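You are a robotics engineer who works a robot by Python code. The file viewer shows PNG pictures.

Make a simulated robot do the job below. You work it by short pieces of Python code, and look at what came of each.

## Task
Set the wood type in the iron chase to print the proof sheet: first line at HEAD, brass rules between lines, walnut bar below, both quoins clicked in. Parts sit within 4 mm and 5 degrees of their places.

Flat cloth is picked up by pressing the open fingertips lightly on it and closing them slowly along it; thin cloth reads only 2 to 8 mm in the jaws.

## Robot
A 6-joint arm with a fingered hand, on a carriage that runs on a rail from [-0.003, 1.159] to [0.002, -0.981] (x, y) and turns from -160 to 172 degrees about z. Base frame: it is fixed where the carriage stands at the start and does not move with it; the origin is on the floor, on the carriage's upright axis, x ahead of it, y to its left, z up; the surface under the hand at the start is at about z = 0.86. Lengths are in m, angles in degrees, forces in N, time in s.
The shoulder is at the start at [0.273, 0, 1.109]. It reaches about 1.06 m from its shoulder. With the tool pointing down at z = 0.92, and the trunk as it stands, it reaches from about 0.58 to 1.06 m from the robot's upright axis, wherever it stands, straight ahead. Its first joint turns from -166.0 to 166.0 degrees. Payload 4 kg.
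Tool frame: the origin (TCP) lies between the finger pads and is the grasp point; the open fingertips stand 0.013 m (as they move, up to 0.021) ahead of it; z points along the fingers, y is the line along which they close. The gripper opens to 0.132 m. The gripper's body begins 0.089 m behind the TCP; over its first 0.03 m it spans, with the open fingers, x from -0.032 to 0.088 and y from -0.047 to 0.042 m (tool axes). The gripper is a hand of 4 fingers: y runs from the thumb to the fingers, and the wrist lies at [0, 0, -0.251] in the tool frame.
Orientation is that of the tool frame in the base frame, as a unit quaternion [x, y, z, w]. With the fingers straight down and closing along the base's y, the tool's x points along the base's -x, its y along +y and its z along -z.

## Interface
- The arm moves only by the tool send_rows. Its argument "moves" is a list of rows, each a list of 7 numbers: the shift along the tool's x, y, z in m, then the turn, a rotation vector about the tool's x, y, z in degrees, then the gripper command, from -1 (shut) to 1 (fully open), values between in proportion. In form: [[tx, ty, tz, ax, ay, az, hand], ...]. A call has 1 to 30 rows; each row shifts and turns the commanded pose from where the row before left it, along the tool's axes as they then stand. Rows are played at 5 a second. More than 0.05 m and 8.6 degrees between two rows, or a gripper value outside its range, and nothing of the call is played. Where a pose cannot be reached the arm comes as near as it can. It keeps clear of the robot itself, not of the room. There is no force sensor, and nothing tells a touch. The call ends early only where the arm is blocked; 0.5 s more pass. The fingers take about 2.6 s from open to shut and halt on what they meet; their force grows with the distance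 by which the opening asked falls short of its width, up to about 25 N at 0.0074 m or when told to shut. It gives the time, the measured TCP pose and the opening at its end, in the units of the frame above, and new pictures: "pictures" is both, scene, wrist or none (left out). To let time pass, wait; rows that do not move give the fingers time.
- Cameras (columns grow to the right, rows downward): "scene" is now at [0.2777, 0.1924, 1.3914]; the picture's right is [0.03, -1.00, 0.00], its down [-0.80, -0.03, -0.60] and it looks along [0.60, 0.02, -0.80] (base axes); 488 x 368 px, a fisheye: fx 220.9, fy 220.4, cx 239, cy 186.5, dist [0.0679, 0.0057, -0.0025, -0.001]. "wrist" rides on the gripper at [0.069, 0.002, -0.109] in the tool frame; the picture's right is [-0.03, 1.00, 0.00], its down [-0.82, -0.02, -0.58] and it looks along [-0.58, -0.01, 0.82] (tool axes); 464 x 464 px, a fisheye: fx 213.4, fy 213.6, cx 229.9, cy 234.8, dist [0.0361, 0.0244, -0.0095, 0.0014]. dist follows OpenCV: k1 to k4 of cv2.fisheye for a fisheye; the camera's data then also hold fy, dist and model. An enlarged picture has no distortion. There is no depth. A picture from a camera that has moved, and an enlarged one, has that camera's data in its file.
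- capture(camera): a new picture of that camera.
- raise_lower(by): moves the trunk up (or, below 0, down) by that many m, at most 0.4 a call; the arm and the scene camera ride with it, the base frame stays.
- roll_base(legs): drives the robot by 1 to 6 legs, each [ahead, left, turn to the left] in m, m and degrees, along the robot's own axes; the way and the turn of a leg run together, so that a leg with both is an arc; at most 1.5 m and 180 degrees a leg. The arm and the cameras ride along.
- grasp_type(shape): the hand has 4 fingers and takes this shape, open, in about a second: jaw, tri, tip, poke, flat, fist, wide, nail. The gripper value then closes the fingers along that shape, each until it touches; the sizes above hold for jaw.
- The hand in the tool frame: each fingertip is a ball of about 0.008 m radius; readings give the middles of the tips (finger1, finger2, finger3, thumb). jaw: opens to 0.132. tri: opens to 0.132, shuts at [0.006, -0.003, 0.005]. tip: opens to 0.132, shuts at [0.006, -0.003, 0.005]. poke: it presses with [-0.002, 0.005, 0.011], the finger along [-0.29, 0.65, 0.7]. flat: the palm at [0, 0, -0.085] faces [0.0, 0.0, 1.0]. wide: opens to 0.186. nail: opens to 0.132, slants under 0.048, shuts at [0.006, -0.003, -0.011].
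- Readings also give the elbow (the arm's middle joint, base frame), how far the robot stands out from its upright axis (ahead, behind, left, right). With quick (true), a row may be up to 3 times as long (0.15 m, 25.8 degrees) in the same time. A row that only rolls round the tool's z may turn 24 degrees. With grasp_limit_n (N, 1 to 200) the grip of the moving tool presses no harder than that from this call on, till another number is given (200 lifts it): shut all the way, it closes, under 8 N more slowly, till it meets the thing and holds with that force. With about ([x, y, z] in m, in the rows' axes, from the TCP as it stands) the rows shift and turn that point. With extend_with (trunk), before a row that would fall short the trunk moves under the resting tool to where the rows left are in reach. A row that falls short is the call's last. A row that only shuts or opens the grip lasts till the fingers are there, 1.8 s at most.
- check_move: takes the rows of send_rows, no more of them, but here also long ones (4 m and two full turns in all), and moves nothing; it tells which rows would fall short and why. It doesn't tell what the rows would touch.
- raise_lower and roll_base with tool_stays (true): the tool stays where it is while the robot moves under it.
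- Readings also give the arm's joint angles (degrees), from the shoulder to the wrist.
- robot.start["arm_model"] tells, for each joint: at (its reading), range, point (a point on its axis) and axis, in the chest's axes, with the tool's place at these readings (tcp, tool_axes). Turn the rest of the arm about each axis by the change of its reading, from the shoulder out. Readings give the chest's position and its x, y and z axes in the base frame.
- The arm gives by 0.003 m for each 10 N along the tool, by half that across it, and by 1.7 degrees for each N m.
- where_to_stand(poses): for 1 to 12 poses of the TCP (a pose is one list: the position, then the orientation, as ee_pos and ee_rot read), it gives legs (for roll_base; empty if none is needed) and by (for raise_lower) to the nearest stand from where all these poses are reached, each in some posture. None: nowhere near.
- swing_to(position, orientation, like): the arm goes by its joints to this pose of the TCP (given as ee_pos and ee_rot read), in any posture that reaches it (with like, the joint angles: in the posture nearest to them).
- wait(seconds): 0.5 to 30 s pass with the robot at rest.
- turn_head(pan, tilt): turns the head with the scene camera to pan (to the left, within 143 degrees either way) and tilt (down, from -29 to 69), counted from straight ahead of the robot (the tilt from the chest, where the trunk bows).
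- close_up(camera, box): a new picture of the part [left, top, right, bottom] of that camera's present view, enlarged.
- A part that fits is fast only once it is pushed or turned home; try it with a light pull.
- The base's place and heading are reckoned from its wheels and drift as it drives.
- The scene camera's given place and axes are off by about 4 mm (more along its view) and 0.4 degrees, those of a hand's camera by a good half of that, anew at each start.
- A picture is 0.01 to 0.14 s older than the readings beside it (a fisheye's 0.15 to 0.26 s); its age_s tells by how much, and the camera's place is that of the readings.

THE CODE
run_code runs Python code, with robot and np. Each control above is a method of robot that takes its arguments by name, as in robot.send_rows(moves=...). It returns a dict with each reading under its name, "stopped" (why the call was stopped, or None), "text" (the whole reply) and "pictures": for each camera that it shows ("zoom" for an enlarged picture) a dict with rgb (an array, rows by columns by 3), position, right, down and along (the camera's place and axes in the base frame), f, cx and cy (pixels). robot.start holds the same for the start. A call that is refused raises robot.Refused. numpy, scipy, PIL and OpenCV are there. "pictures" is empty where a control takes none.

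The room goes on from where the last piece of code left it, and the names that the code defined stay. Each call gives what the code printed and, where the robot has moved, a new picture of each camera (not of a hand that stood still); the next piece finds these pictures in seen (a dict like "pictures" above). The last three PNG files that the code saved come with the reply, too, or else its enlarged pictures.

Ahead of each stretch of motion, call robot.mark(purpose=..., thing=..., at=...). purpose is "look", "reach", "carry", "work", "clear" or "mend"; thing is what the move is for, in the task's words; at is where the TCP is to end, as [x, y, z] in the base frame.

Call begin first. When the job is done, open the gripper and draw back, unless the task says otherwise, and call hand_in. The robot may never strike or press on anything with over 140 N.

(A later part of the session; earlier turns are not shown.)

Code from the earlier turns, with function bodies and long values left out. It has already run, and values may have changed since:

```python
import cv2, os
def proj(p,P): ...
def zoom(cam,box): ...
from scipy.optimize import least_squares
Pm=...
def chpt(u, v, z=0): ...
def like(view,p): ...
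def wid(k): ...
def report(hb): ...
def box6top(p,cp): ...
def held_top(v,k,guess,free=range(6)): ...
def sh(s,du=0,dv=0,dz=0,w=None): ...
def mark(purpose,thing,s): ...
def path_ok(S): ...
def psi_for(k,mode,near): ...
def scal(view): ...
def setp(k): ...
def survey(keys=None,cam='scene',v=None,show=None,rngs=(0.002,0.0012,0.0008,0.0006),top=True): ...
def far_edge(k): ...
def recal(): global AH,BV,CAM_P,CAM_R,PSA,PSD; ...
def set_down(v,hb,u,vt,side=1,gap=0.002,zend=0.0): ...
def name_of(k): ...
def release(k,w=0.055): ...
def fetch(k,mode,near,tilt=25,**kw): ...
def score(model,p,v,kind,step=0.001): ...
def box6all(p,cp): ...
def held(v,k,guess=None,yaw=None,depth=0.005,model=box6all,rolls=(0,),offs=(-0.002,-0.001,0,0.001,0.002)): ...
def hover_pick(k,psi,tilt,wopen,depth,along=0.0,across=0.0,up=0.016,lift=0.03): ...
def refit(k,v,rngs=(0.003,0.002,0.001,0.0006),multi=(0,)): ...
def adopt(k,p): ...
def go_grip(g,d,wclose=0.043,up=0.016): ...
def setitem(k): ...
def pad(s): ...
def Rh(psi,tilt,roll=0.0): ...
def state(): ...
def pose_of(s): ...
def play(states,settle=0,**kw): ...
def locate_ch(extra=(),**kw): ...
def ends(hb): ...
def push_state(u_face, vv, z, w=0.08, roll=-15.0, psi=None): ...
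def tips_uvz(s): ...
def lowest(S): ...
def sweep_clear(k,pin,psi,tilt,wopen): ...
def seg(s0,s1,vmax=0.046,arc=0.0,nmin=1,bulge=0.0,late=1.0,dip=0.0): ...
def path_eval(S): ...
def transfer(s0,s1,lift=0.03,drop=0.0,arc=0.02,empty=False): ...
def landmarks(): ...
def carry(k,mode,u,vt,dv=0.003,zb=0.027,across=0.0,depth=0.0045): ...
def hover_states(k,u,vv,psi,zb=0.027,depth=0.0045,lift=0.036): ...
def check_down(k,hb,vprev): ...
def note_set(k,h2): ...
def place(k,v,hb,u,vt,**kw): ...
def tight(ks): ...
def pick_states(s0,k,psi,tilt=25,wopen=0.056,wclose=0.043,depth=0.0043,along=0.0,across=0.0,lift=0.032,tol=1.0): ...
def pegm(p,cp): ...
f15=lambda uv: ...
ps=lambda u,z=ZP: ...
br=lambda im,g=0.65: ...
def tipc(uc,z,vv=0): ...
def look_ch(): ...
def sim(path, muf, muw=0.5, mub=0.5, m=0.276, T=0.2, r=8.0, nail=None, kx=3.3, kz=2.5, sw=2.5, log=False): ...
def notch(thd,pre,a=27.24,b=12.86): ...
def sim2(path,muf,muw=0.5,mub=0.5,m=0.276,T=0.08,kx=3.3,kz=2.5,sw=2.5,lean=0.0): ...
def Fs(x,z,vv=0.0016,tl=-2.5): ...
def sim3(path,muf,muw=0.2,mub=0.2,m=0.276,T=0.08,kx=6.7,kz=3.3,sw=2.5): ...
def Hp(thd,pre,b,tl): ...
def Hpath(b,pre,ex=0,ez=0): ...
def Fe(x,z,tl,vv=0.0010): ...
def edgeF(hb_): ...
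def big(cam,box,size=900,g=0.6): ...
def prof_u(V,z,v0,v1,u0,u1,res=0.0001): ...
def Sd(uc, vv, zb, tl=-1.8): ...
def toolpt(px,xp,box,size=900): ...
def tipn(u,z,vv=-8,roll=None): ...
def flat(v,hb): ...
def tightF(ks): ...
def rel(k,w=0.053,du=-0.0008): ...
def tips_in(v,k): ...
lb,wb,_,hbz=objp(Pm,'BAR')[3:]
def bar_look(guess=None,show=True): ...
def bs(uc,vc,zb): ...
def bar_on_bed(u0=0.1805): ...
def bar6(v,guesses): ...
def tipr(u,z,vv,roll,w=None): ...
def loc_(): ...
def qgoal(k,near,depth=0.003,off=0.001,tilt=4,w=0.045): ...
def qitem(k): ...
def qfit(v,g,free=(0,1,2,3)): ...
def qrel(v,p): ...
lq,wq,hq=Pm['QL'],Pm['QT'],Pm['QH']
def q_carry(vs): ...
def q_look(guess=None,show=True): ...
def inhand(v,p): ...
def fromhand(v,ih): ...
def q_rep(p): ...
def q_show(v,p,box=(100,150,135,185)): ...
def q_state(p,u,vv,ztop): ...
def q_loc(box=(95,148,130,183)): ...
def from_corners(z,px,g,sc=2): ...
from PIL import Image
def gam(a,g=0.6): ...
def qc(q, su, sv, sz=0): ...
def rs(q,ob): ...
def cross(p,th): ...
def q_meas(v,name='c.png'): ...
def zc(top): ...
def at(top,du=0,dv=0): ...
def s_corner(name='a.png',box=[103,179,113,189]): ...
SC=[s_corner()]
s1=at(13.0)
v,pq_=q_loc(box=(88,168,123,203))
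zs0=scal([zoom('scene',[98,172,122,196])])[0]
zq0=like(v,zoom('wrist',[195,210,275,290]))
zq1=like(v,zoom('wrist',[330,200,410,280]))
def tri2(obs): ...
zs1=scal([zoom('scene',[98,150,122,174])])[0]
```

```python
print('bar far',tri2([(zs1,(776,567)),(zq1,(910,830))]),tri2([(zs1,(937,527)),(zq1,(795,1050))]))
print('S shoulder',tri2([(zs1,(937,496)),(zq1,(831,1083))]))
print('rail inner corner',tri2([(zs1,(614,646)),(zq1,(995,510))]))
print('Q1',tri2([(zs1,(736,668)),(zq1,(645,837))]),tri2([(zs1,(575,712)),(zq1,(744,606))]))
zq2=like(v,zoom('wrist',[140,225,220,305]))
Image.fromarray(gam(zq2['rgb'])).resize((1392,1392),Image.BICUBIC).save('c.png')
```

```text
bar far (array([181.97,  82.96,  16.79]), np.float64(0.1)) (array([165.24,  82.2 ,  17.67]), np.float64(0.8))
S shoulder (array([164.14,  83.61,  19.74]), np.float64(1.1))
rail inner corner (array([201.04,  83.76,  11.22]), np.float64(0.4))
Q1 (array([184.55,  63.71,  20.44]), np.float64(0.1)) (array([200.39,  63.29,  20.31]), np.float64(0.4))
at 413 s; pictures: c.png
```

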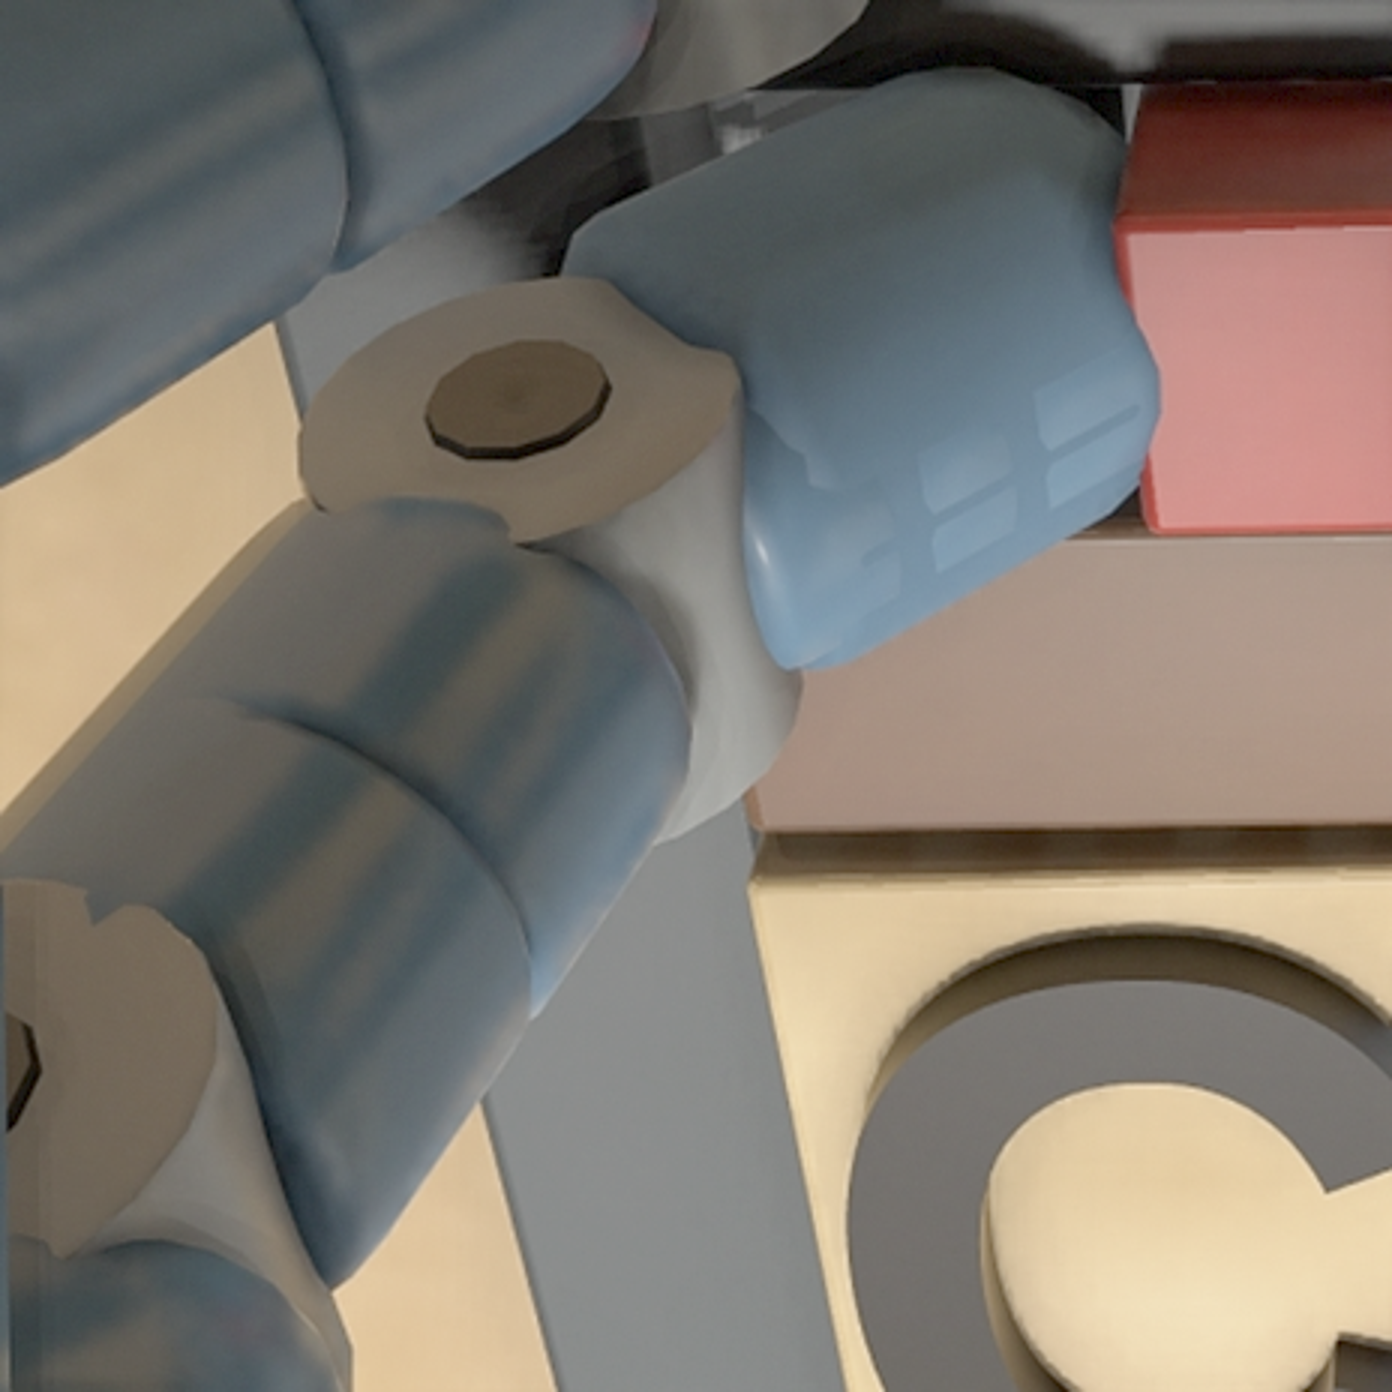

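```python
def red_corner(z,guess):
    pass
s1=at(8.0)
play([s1],settle=3)
v,pq_=q_loc(box=(88,168,123,203)); o=q_meas(v)
SC.append(s_corner())
Image.fromarray(np.hstack([cv2.resize(gam(z['rgb'][180:380,150:330]),(720,800),interpolation=cv2.INTER_CUBIC) for z in SC[-2:]])).save('a.png')
```

```text
t 413.6 rows 4 pos [0.6005, 0.5576, 0.8894] err mm [-1.  -0.4 10.5] rot [-0.27 -0.41 -0.04] w 0.0252 stopped None
locate [ 1.18  0.89 -1.34] mm [-0.22 -0.12  0.1 ] deg  med 0.114 n 515
quoin top u 193.27 (185.27..201.27) v -44.10 (-62.10..-26.10) z 19.50 yaw -0.07 roll,pitch [0.6 0.2]
pin-cmd [ 1.41  0.09 11.61] [[-0.0182, 0.0219, 0.0047], [-0.0174, -0.023, 0.0052]]
seen quoin u 193.88 v -44.19 z 22.86 yaw -0.9 roll 0.7 pitch 0.7 res 3.10 | px front [267.6 263.5] back [170.3 164. ] x [ 64.7 350.8  70.2 352.7]
  in hand: up mm (near,far) [1.13 0.85]  toward far mm -0.22
at 414 s; pictures: scene, wrist, b.png, c.png, a.png
```

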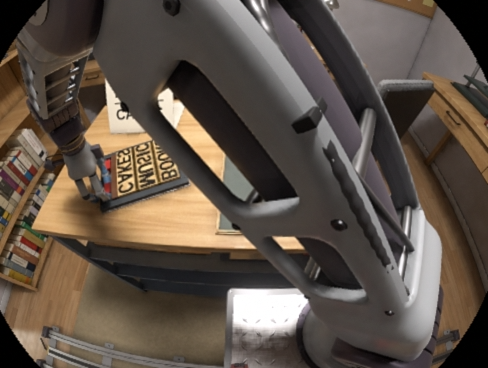

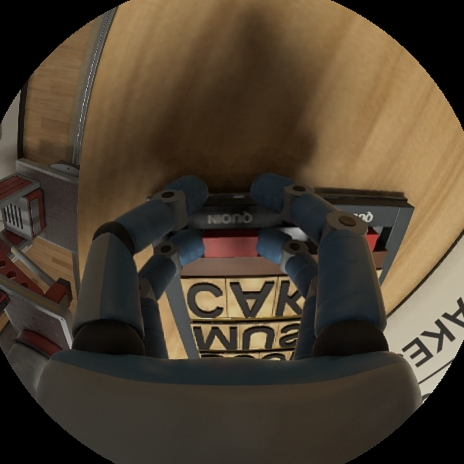

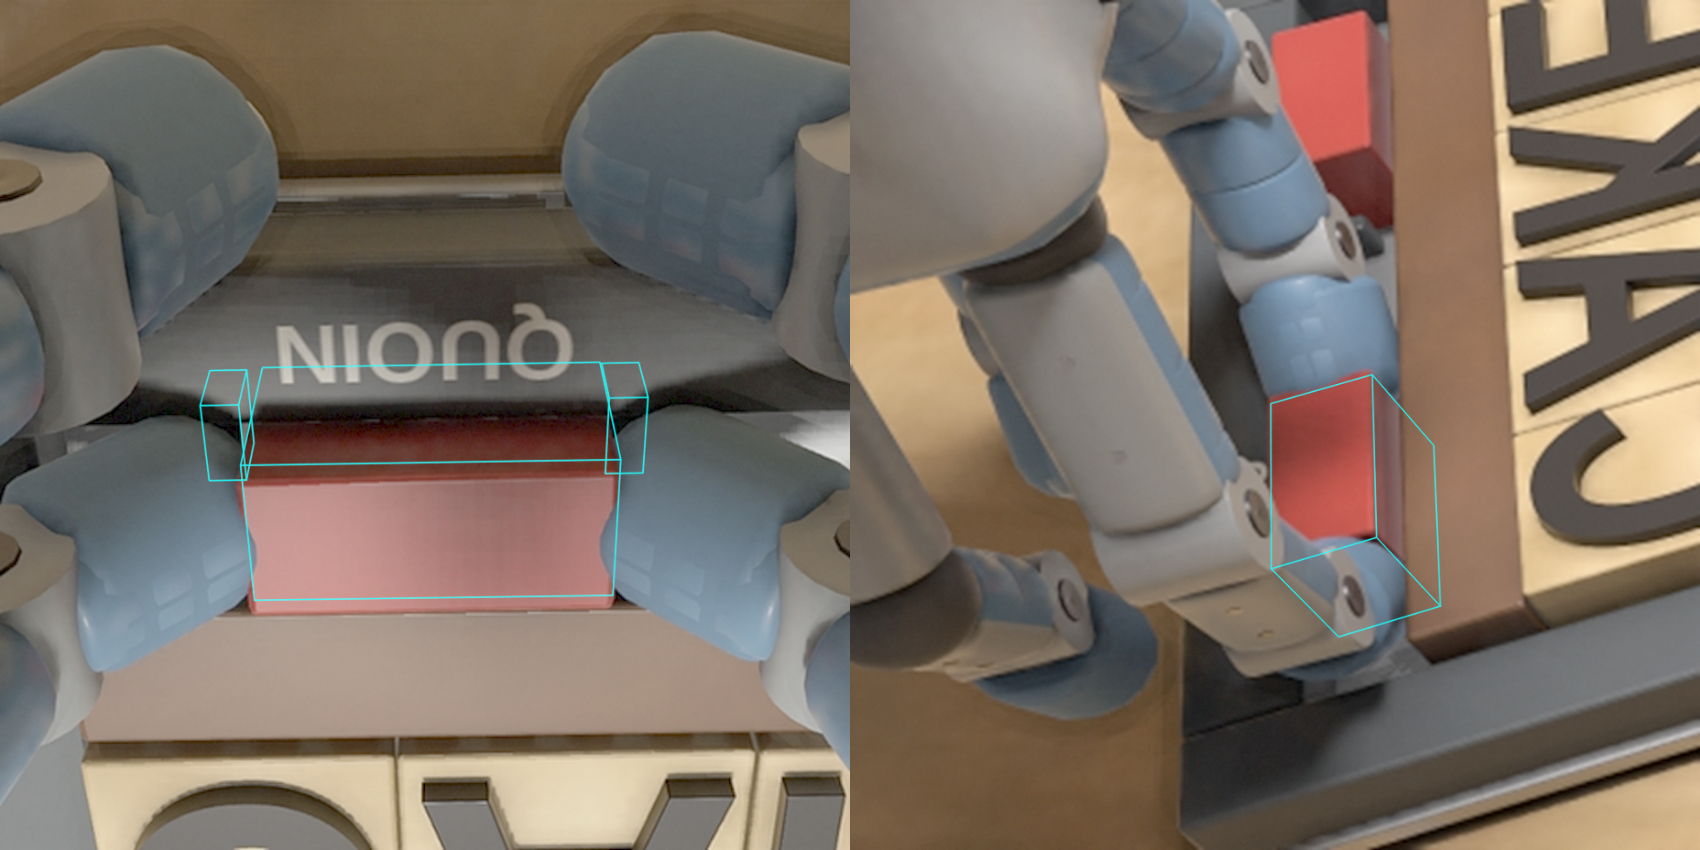

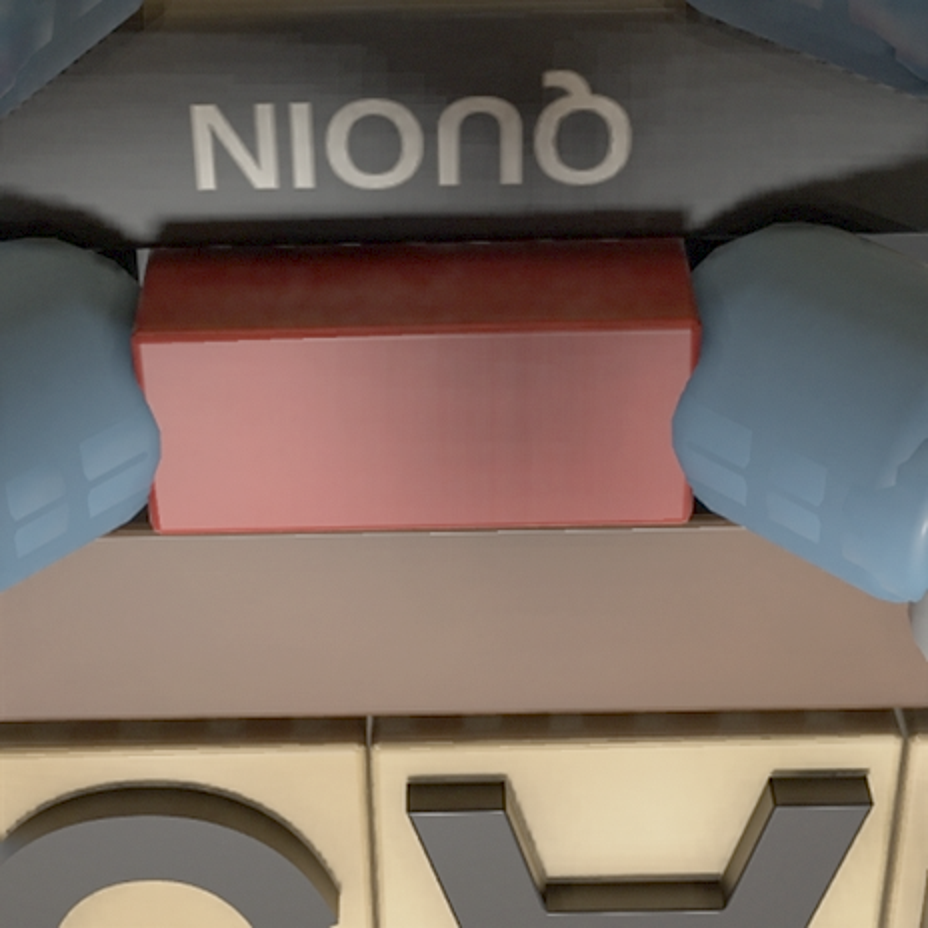

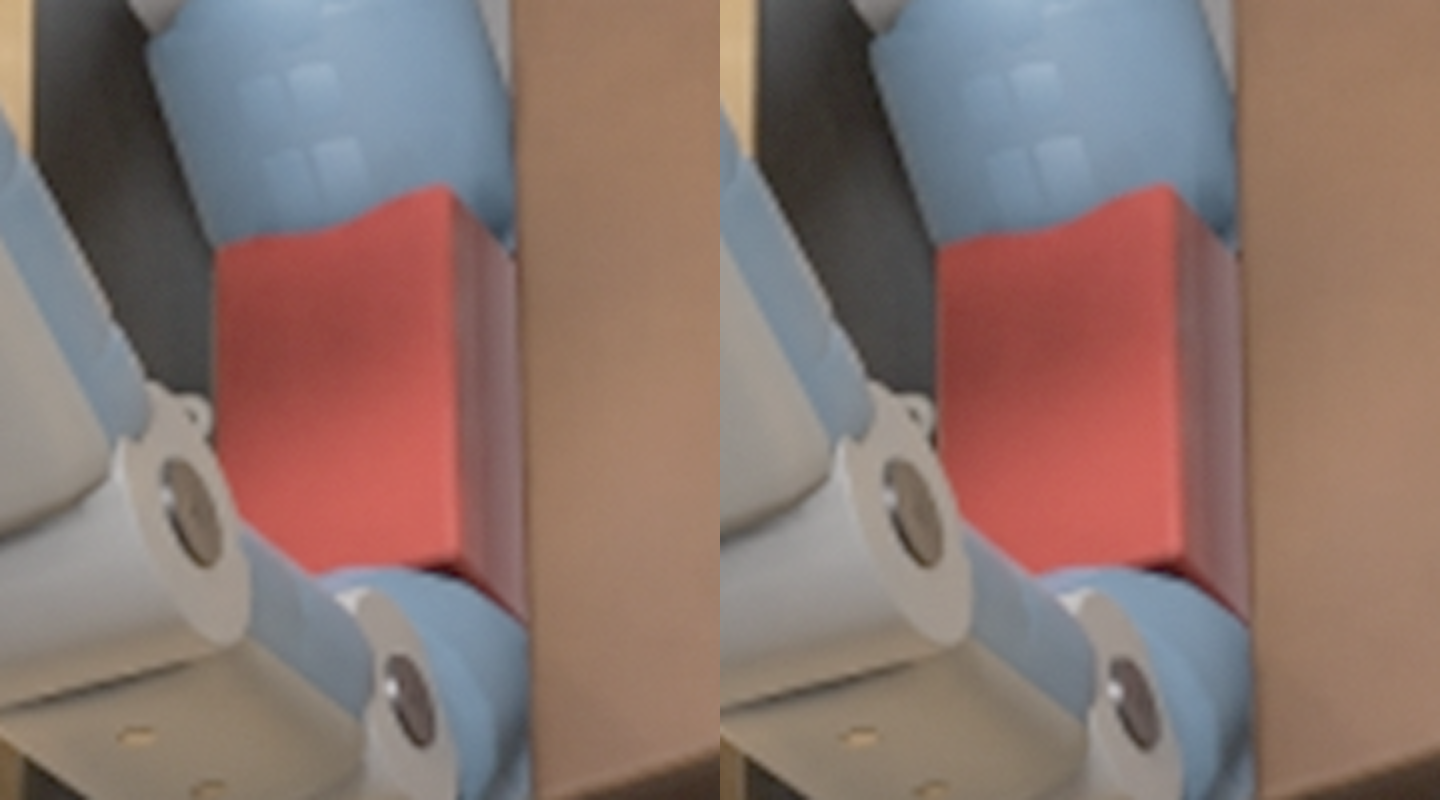

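```python
S=[at(t) for t in (13,18,21.2,23.2)]
mark('work','second quoin: light pull',S[-1])
play(S,settle=3)
v,pq_=q_loc(box=(88,168,123,203)); o=q_meas(v)
SC.append(s_corner())
Image.fromarray(np.hstack([cv2.resize(gam(z['rgb'][180:380,150:330]),(720,800),interpolation=cv2.INTER_CUBIC) for z in SC[-2:]])).save('a.png')
```

```text
t 415.1 rows 7 pos [0.5998, 0.5581, 0.8935] err mm [-1.7  0.1 -0.6] rot [0.21 0.1  0.23] w 0.0243 stopped None
locate [0.36 1.32 0.25] mm [-0.04  0.11  0.06] deg  med 0.09 n 504
quoin top u 192.63 (184.63..200.63) v -44.54 (-62.54..-26.54) z 22.51 yaw -0.10 roll,pitch [-0.1 -0.1]
pin-cmd [ 0.78 -0.35 -0.59] [[-0.0181, 0.0232, 0.0045], [-0.0186, -0.023, 0.0061]]
seen quoin u 192.04 v -44.37 z 23.12 yaw -0.0 roll -0.5 pitch -0.9 res 0.42 | px front [261.9 258.4] back [165.9 160.6] x [ 67.9 352.9  77.2 347.7]
  in hand: up mm (near,far) [ 0.04 -0.08]  toward far mm 0.02
at 415 s; pictures: scene, wrist, b.png, c.png, a.png
```

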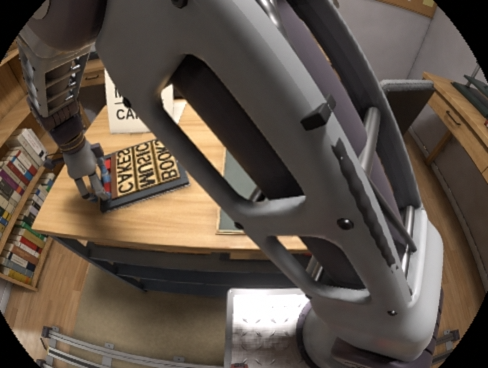

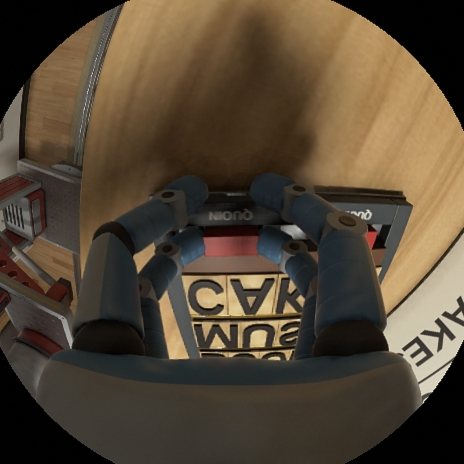

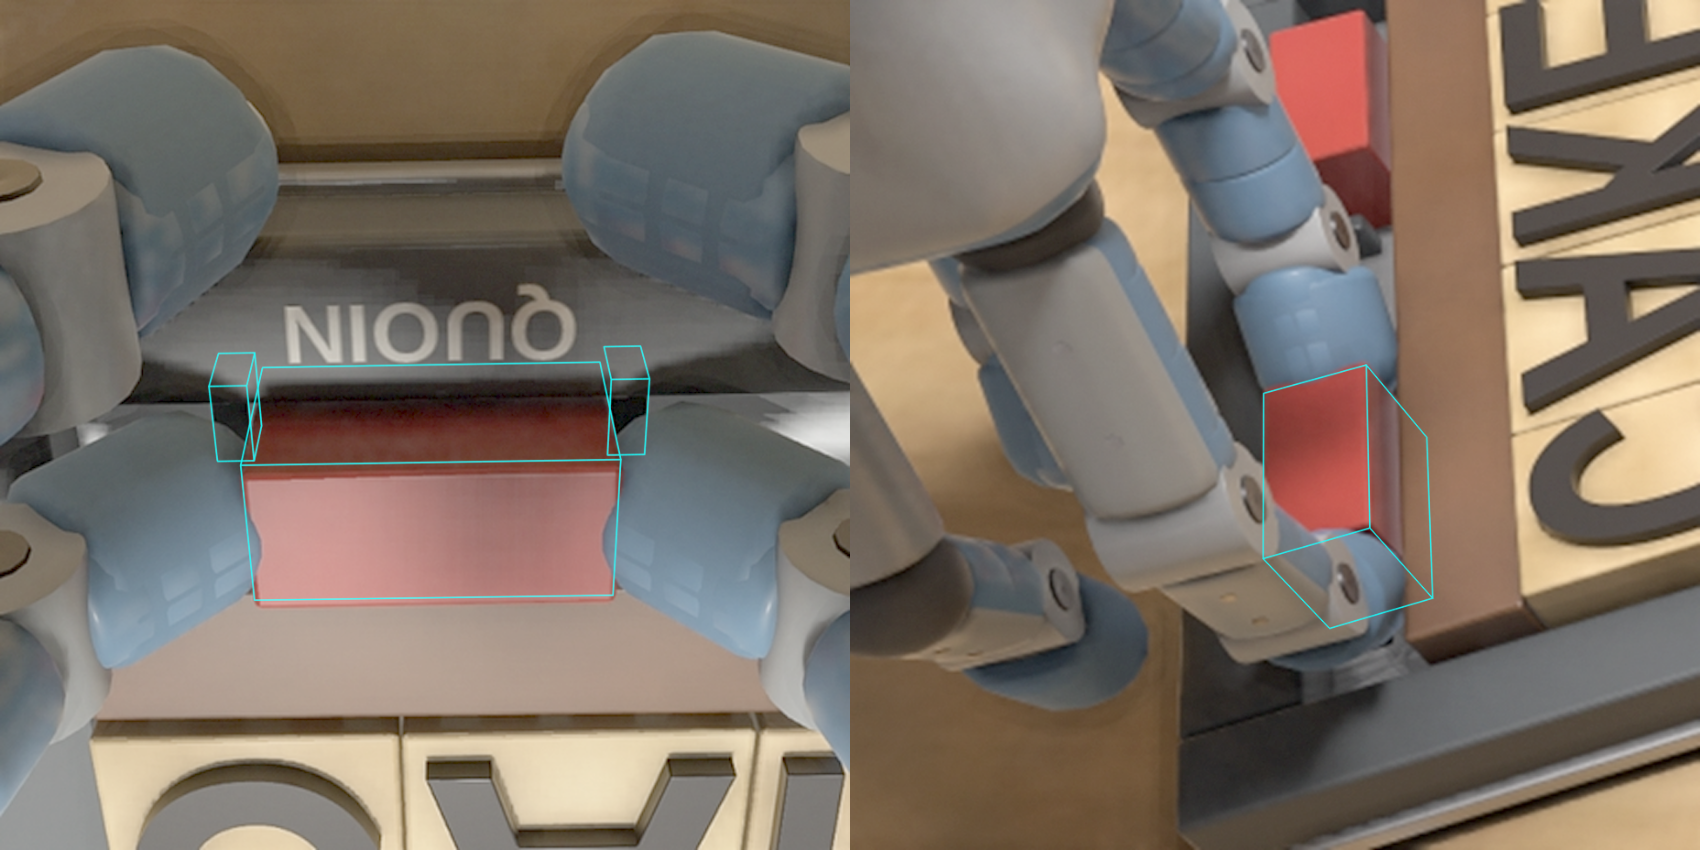

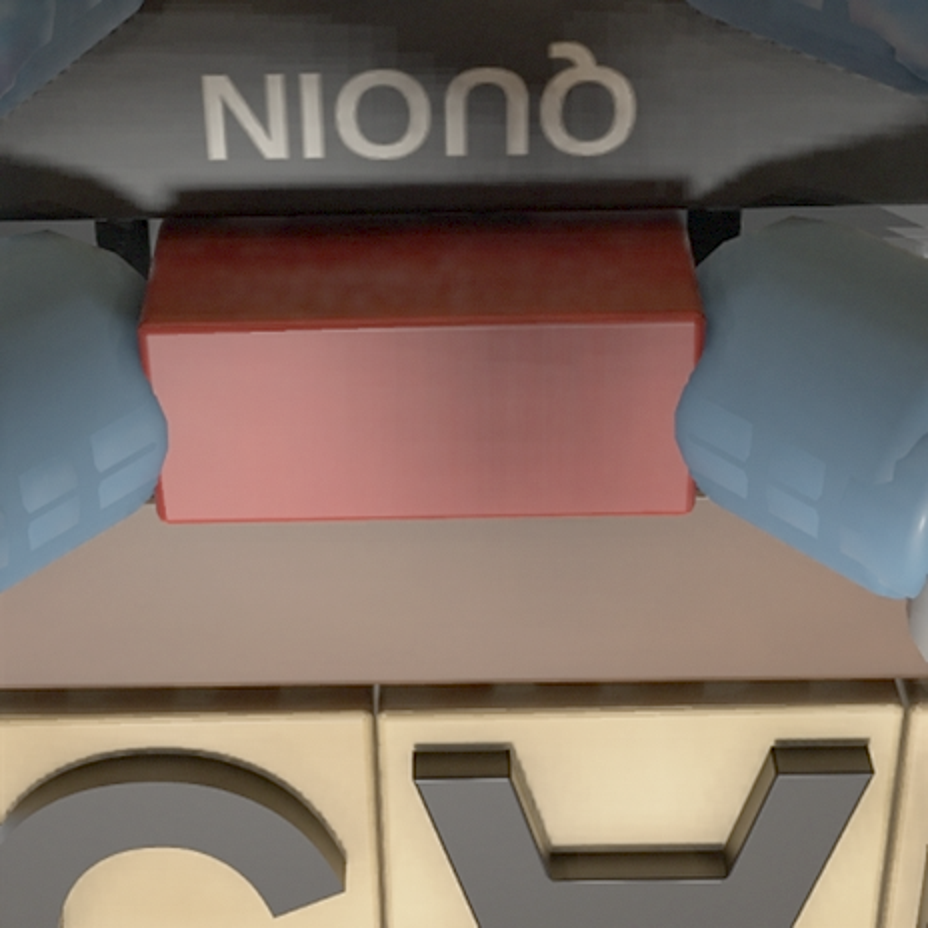

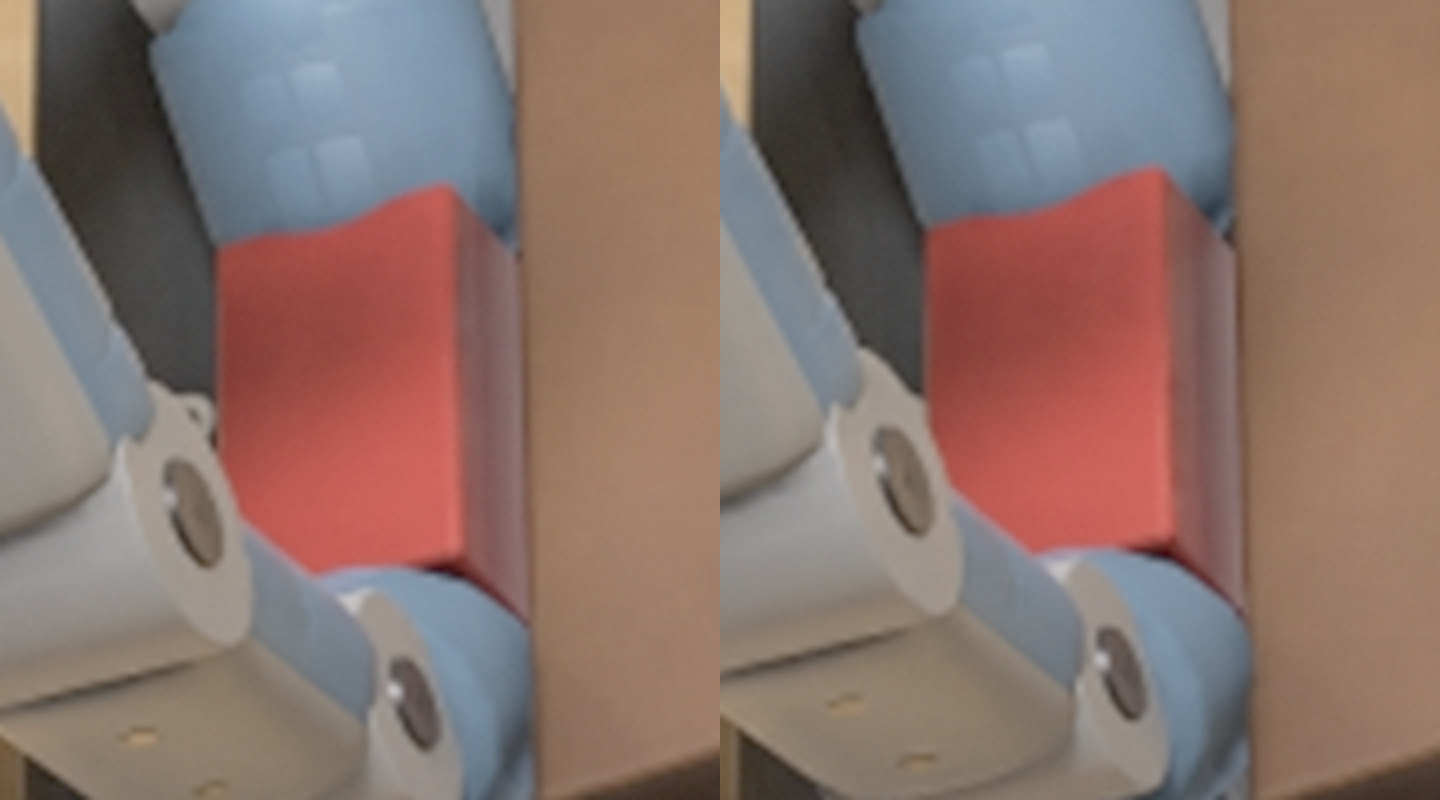

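```python
S=[at(t,dv=-0.2) for t in (29,34,29,24,21.5)]
mark('mend','second quoin: lift clear and seat again',S[-1])
so=sh(S[-1],w=0.045); so2=sh(so,dz=0.0008)
r=play(S+[S[-1],so,so,so,so,so2,so2],settle=2); print(r['fingertips'])
v,pq_=q_loc(box=(88,168,123,203))
SC.append(s_corner())
Image.fromarray(np.hstack([cv2.resize(gam(z['rgb'][180:380,150:330]),(720,800),interpolation=cv2.INTER_CUBIC) for z in (SC[2],SC[-1])])).save('a.png')
o=q_meas(v)
```

```text
t 419.2 rows 14 pos [0.5991, 0.5584, 0.8925] err mm [-2.2  0.5 -0.7] rot [0.21 0.1  0.23] w 0.0422 stopped None
[[0.0179, 0.0295, 0.0047], [-0.0179, 0.0265, 0.005], [-0.0182, -0.0256, 0.0051], [0.0187, -0.0301, 0.0046]]
locate [0.29 1.39 0.22] mm [-0.05  0.1   0.07] deg  med 0.105 n 493
quoin top u 192.72 (184.72..200.72) v -45.09 (-63.09..-27.09) z 22.18 yaw -0.09 roll,pitch [-0.1 -0.1]
pin-cmd [ 0.87 -0.7  -0.01] [[-0.0179, 0.0265, 0.005], [-0.0182, -0.0256, 0.0051]]
seen quoin u 192.03 v -44.98 z 23.55 yaw -0.2 roll -0.3 pitch -0.9 res 0.49 | px front [266.  262.2] back [169.9 164.1] x [ 66.7 353.   76.4 347.9]
  in hand: up mm (near,far) [0.92 0.71]  toward far mm -0.03
at 419 s; pictures: scene, wrist, b.png, a.png, c.png
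```

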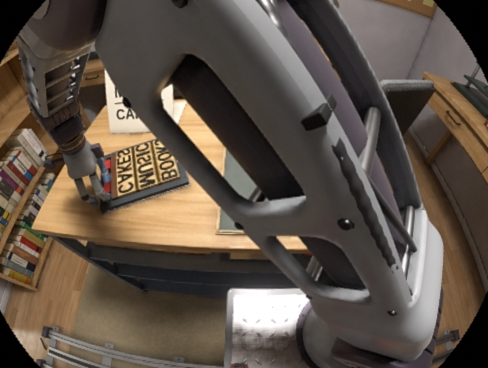

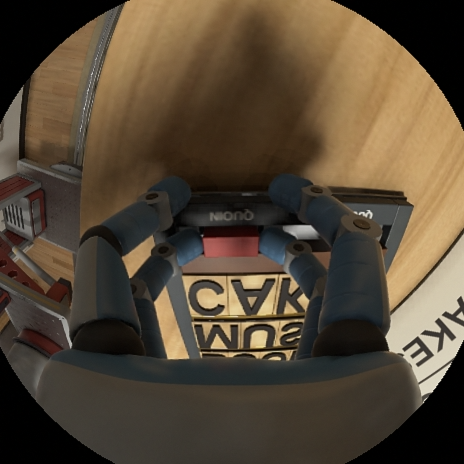

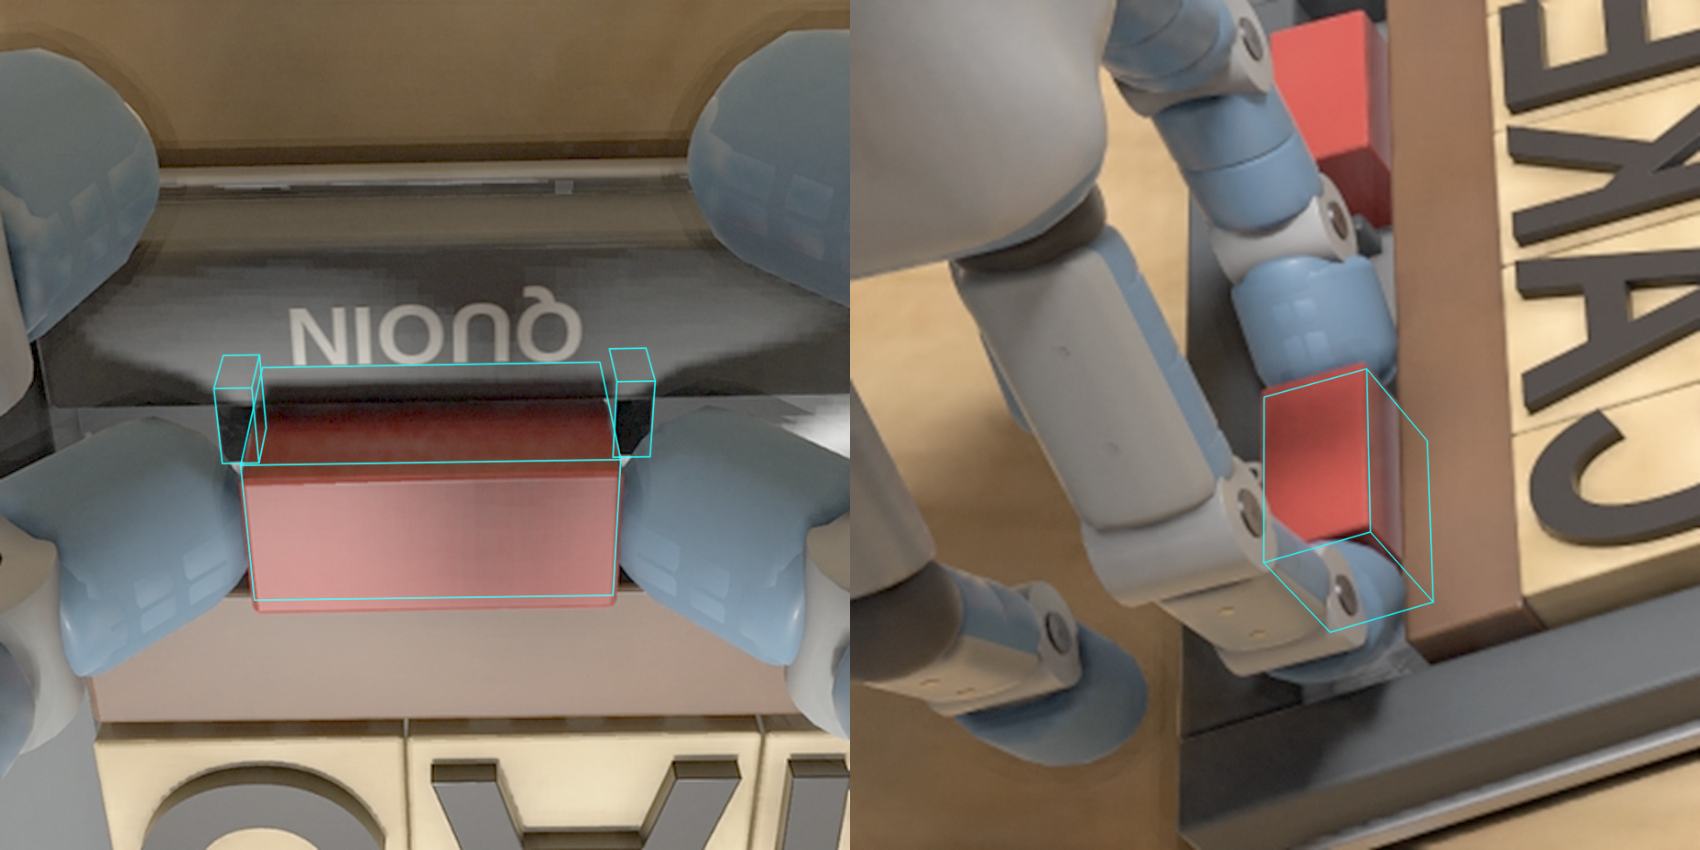

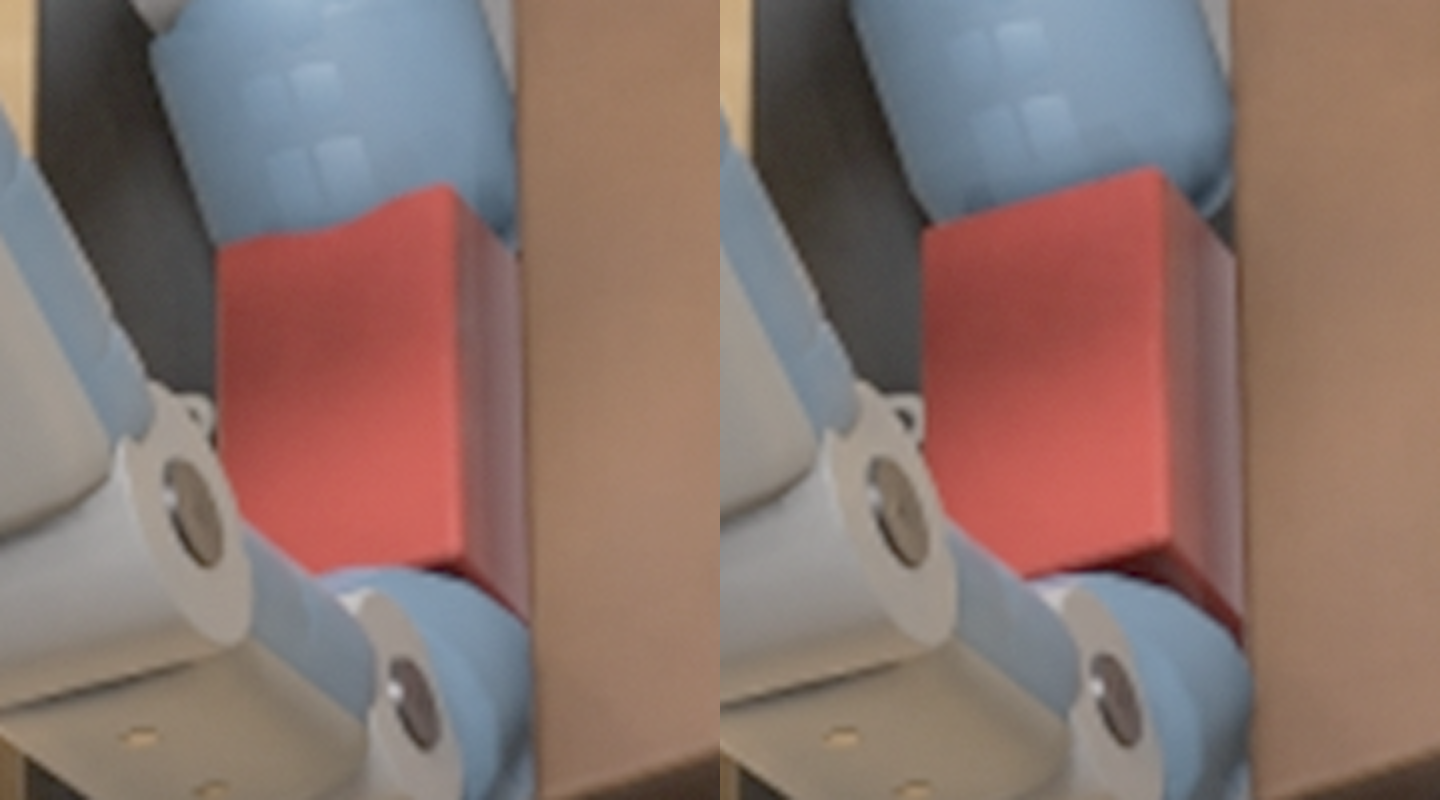

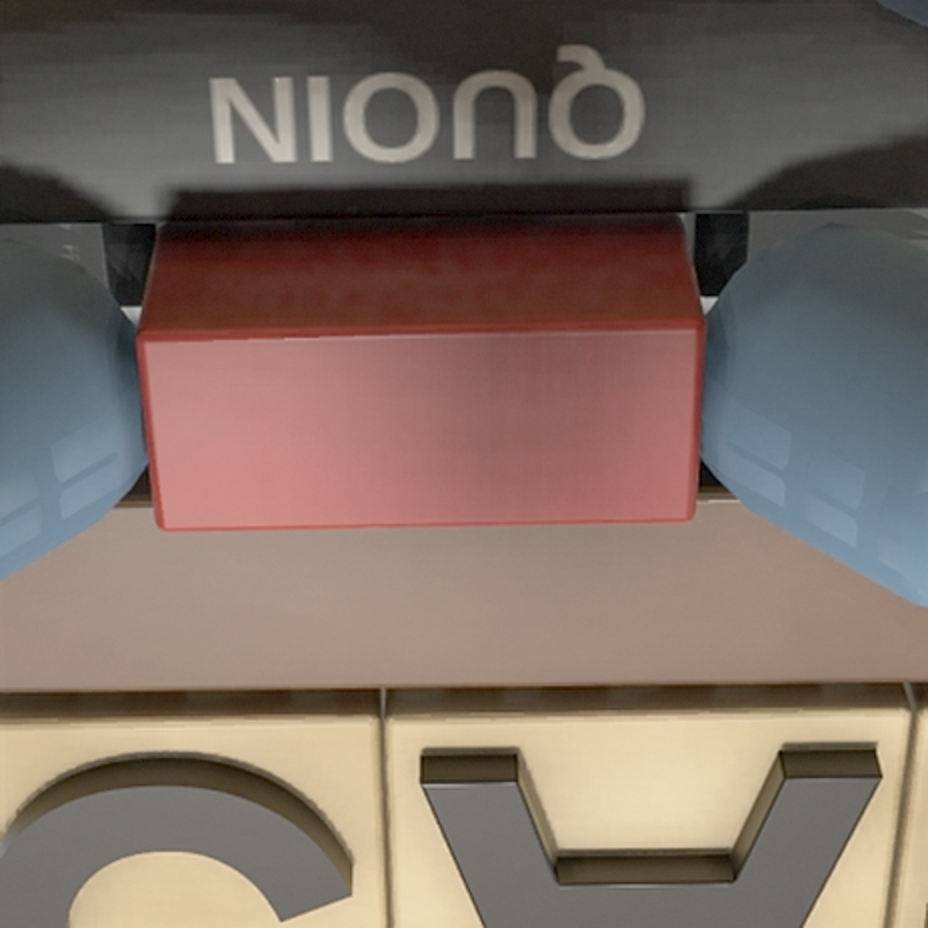

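```python
so=sh(state(),w=0.052,dz=0.0012,dv=0.0003)
mark('mend','second quoin: let go in its seat',so)
r=play([so,so,so],settle=2); print(r['fingertips'])
v,pq_=q_loc(box=(88,168,123,203))
SC.append(s_corner())
Image.fromarray(np.hstack([cv2.resize(gam(z['rgb'][180:380,150:330]),(720,800),interpolation=cv2.INTER_CUBIC) for z in (SC[2],SC[-1])])).save('a.png')
o=q_meas(v)
```

```text
t 420.3 rows 5 pos [0.5999, 0.5582, 0.8937] err mm [-1.7  0.1 -0.7] rot [0.21 0.1  0.23] w 0.0513 stopped None
[[0.0173, 0.0338, 0.0048], [-0.0177, 0.0341, 0.0048], [-0.018, -0.033, 0.0041], [0.0189, -0.0339, 0.0048]]
locate [0.47 0.61 0.67] mm [-0.06  0.12 -0.02] deg  med 0.098 n 536
quoin top u 193.66 (185.66..201.66) v -44.72 (-62.72..-26.72) z 23.13 yaw -0.09 roll,pitch [-0.1 -0.1]
pin-cmd [ 1.81 -0.63 -0.26] [[-0.0177, 0.0341, 0.0048], [-0.018, -0.033, 0.0041]]
seen quoin u 192.95 v -44.56 z 19.84 yaw 5.0 roll -3.2 pitch 4.7 res 10.13 | px front [249.2 243.3] back [130.9 161.6] x [ 74.9 345.9  75.  344.7]
  in hand: up mm (near,far) [-5.1 -1.6]  toward far mm -0.15
at 420 s; pictures: scene, wrist, b.png, a.png, c.png
```

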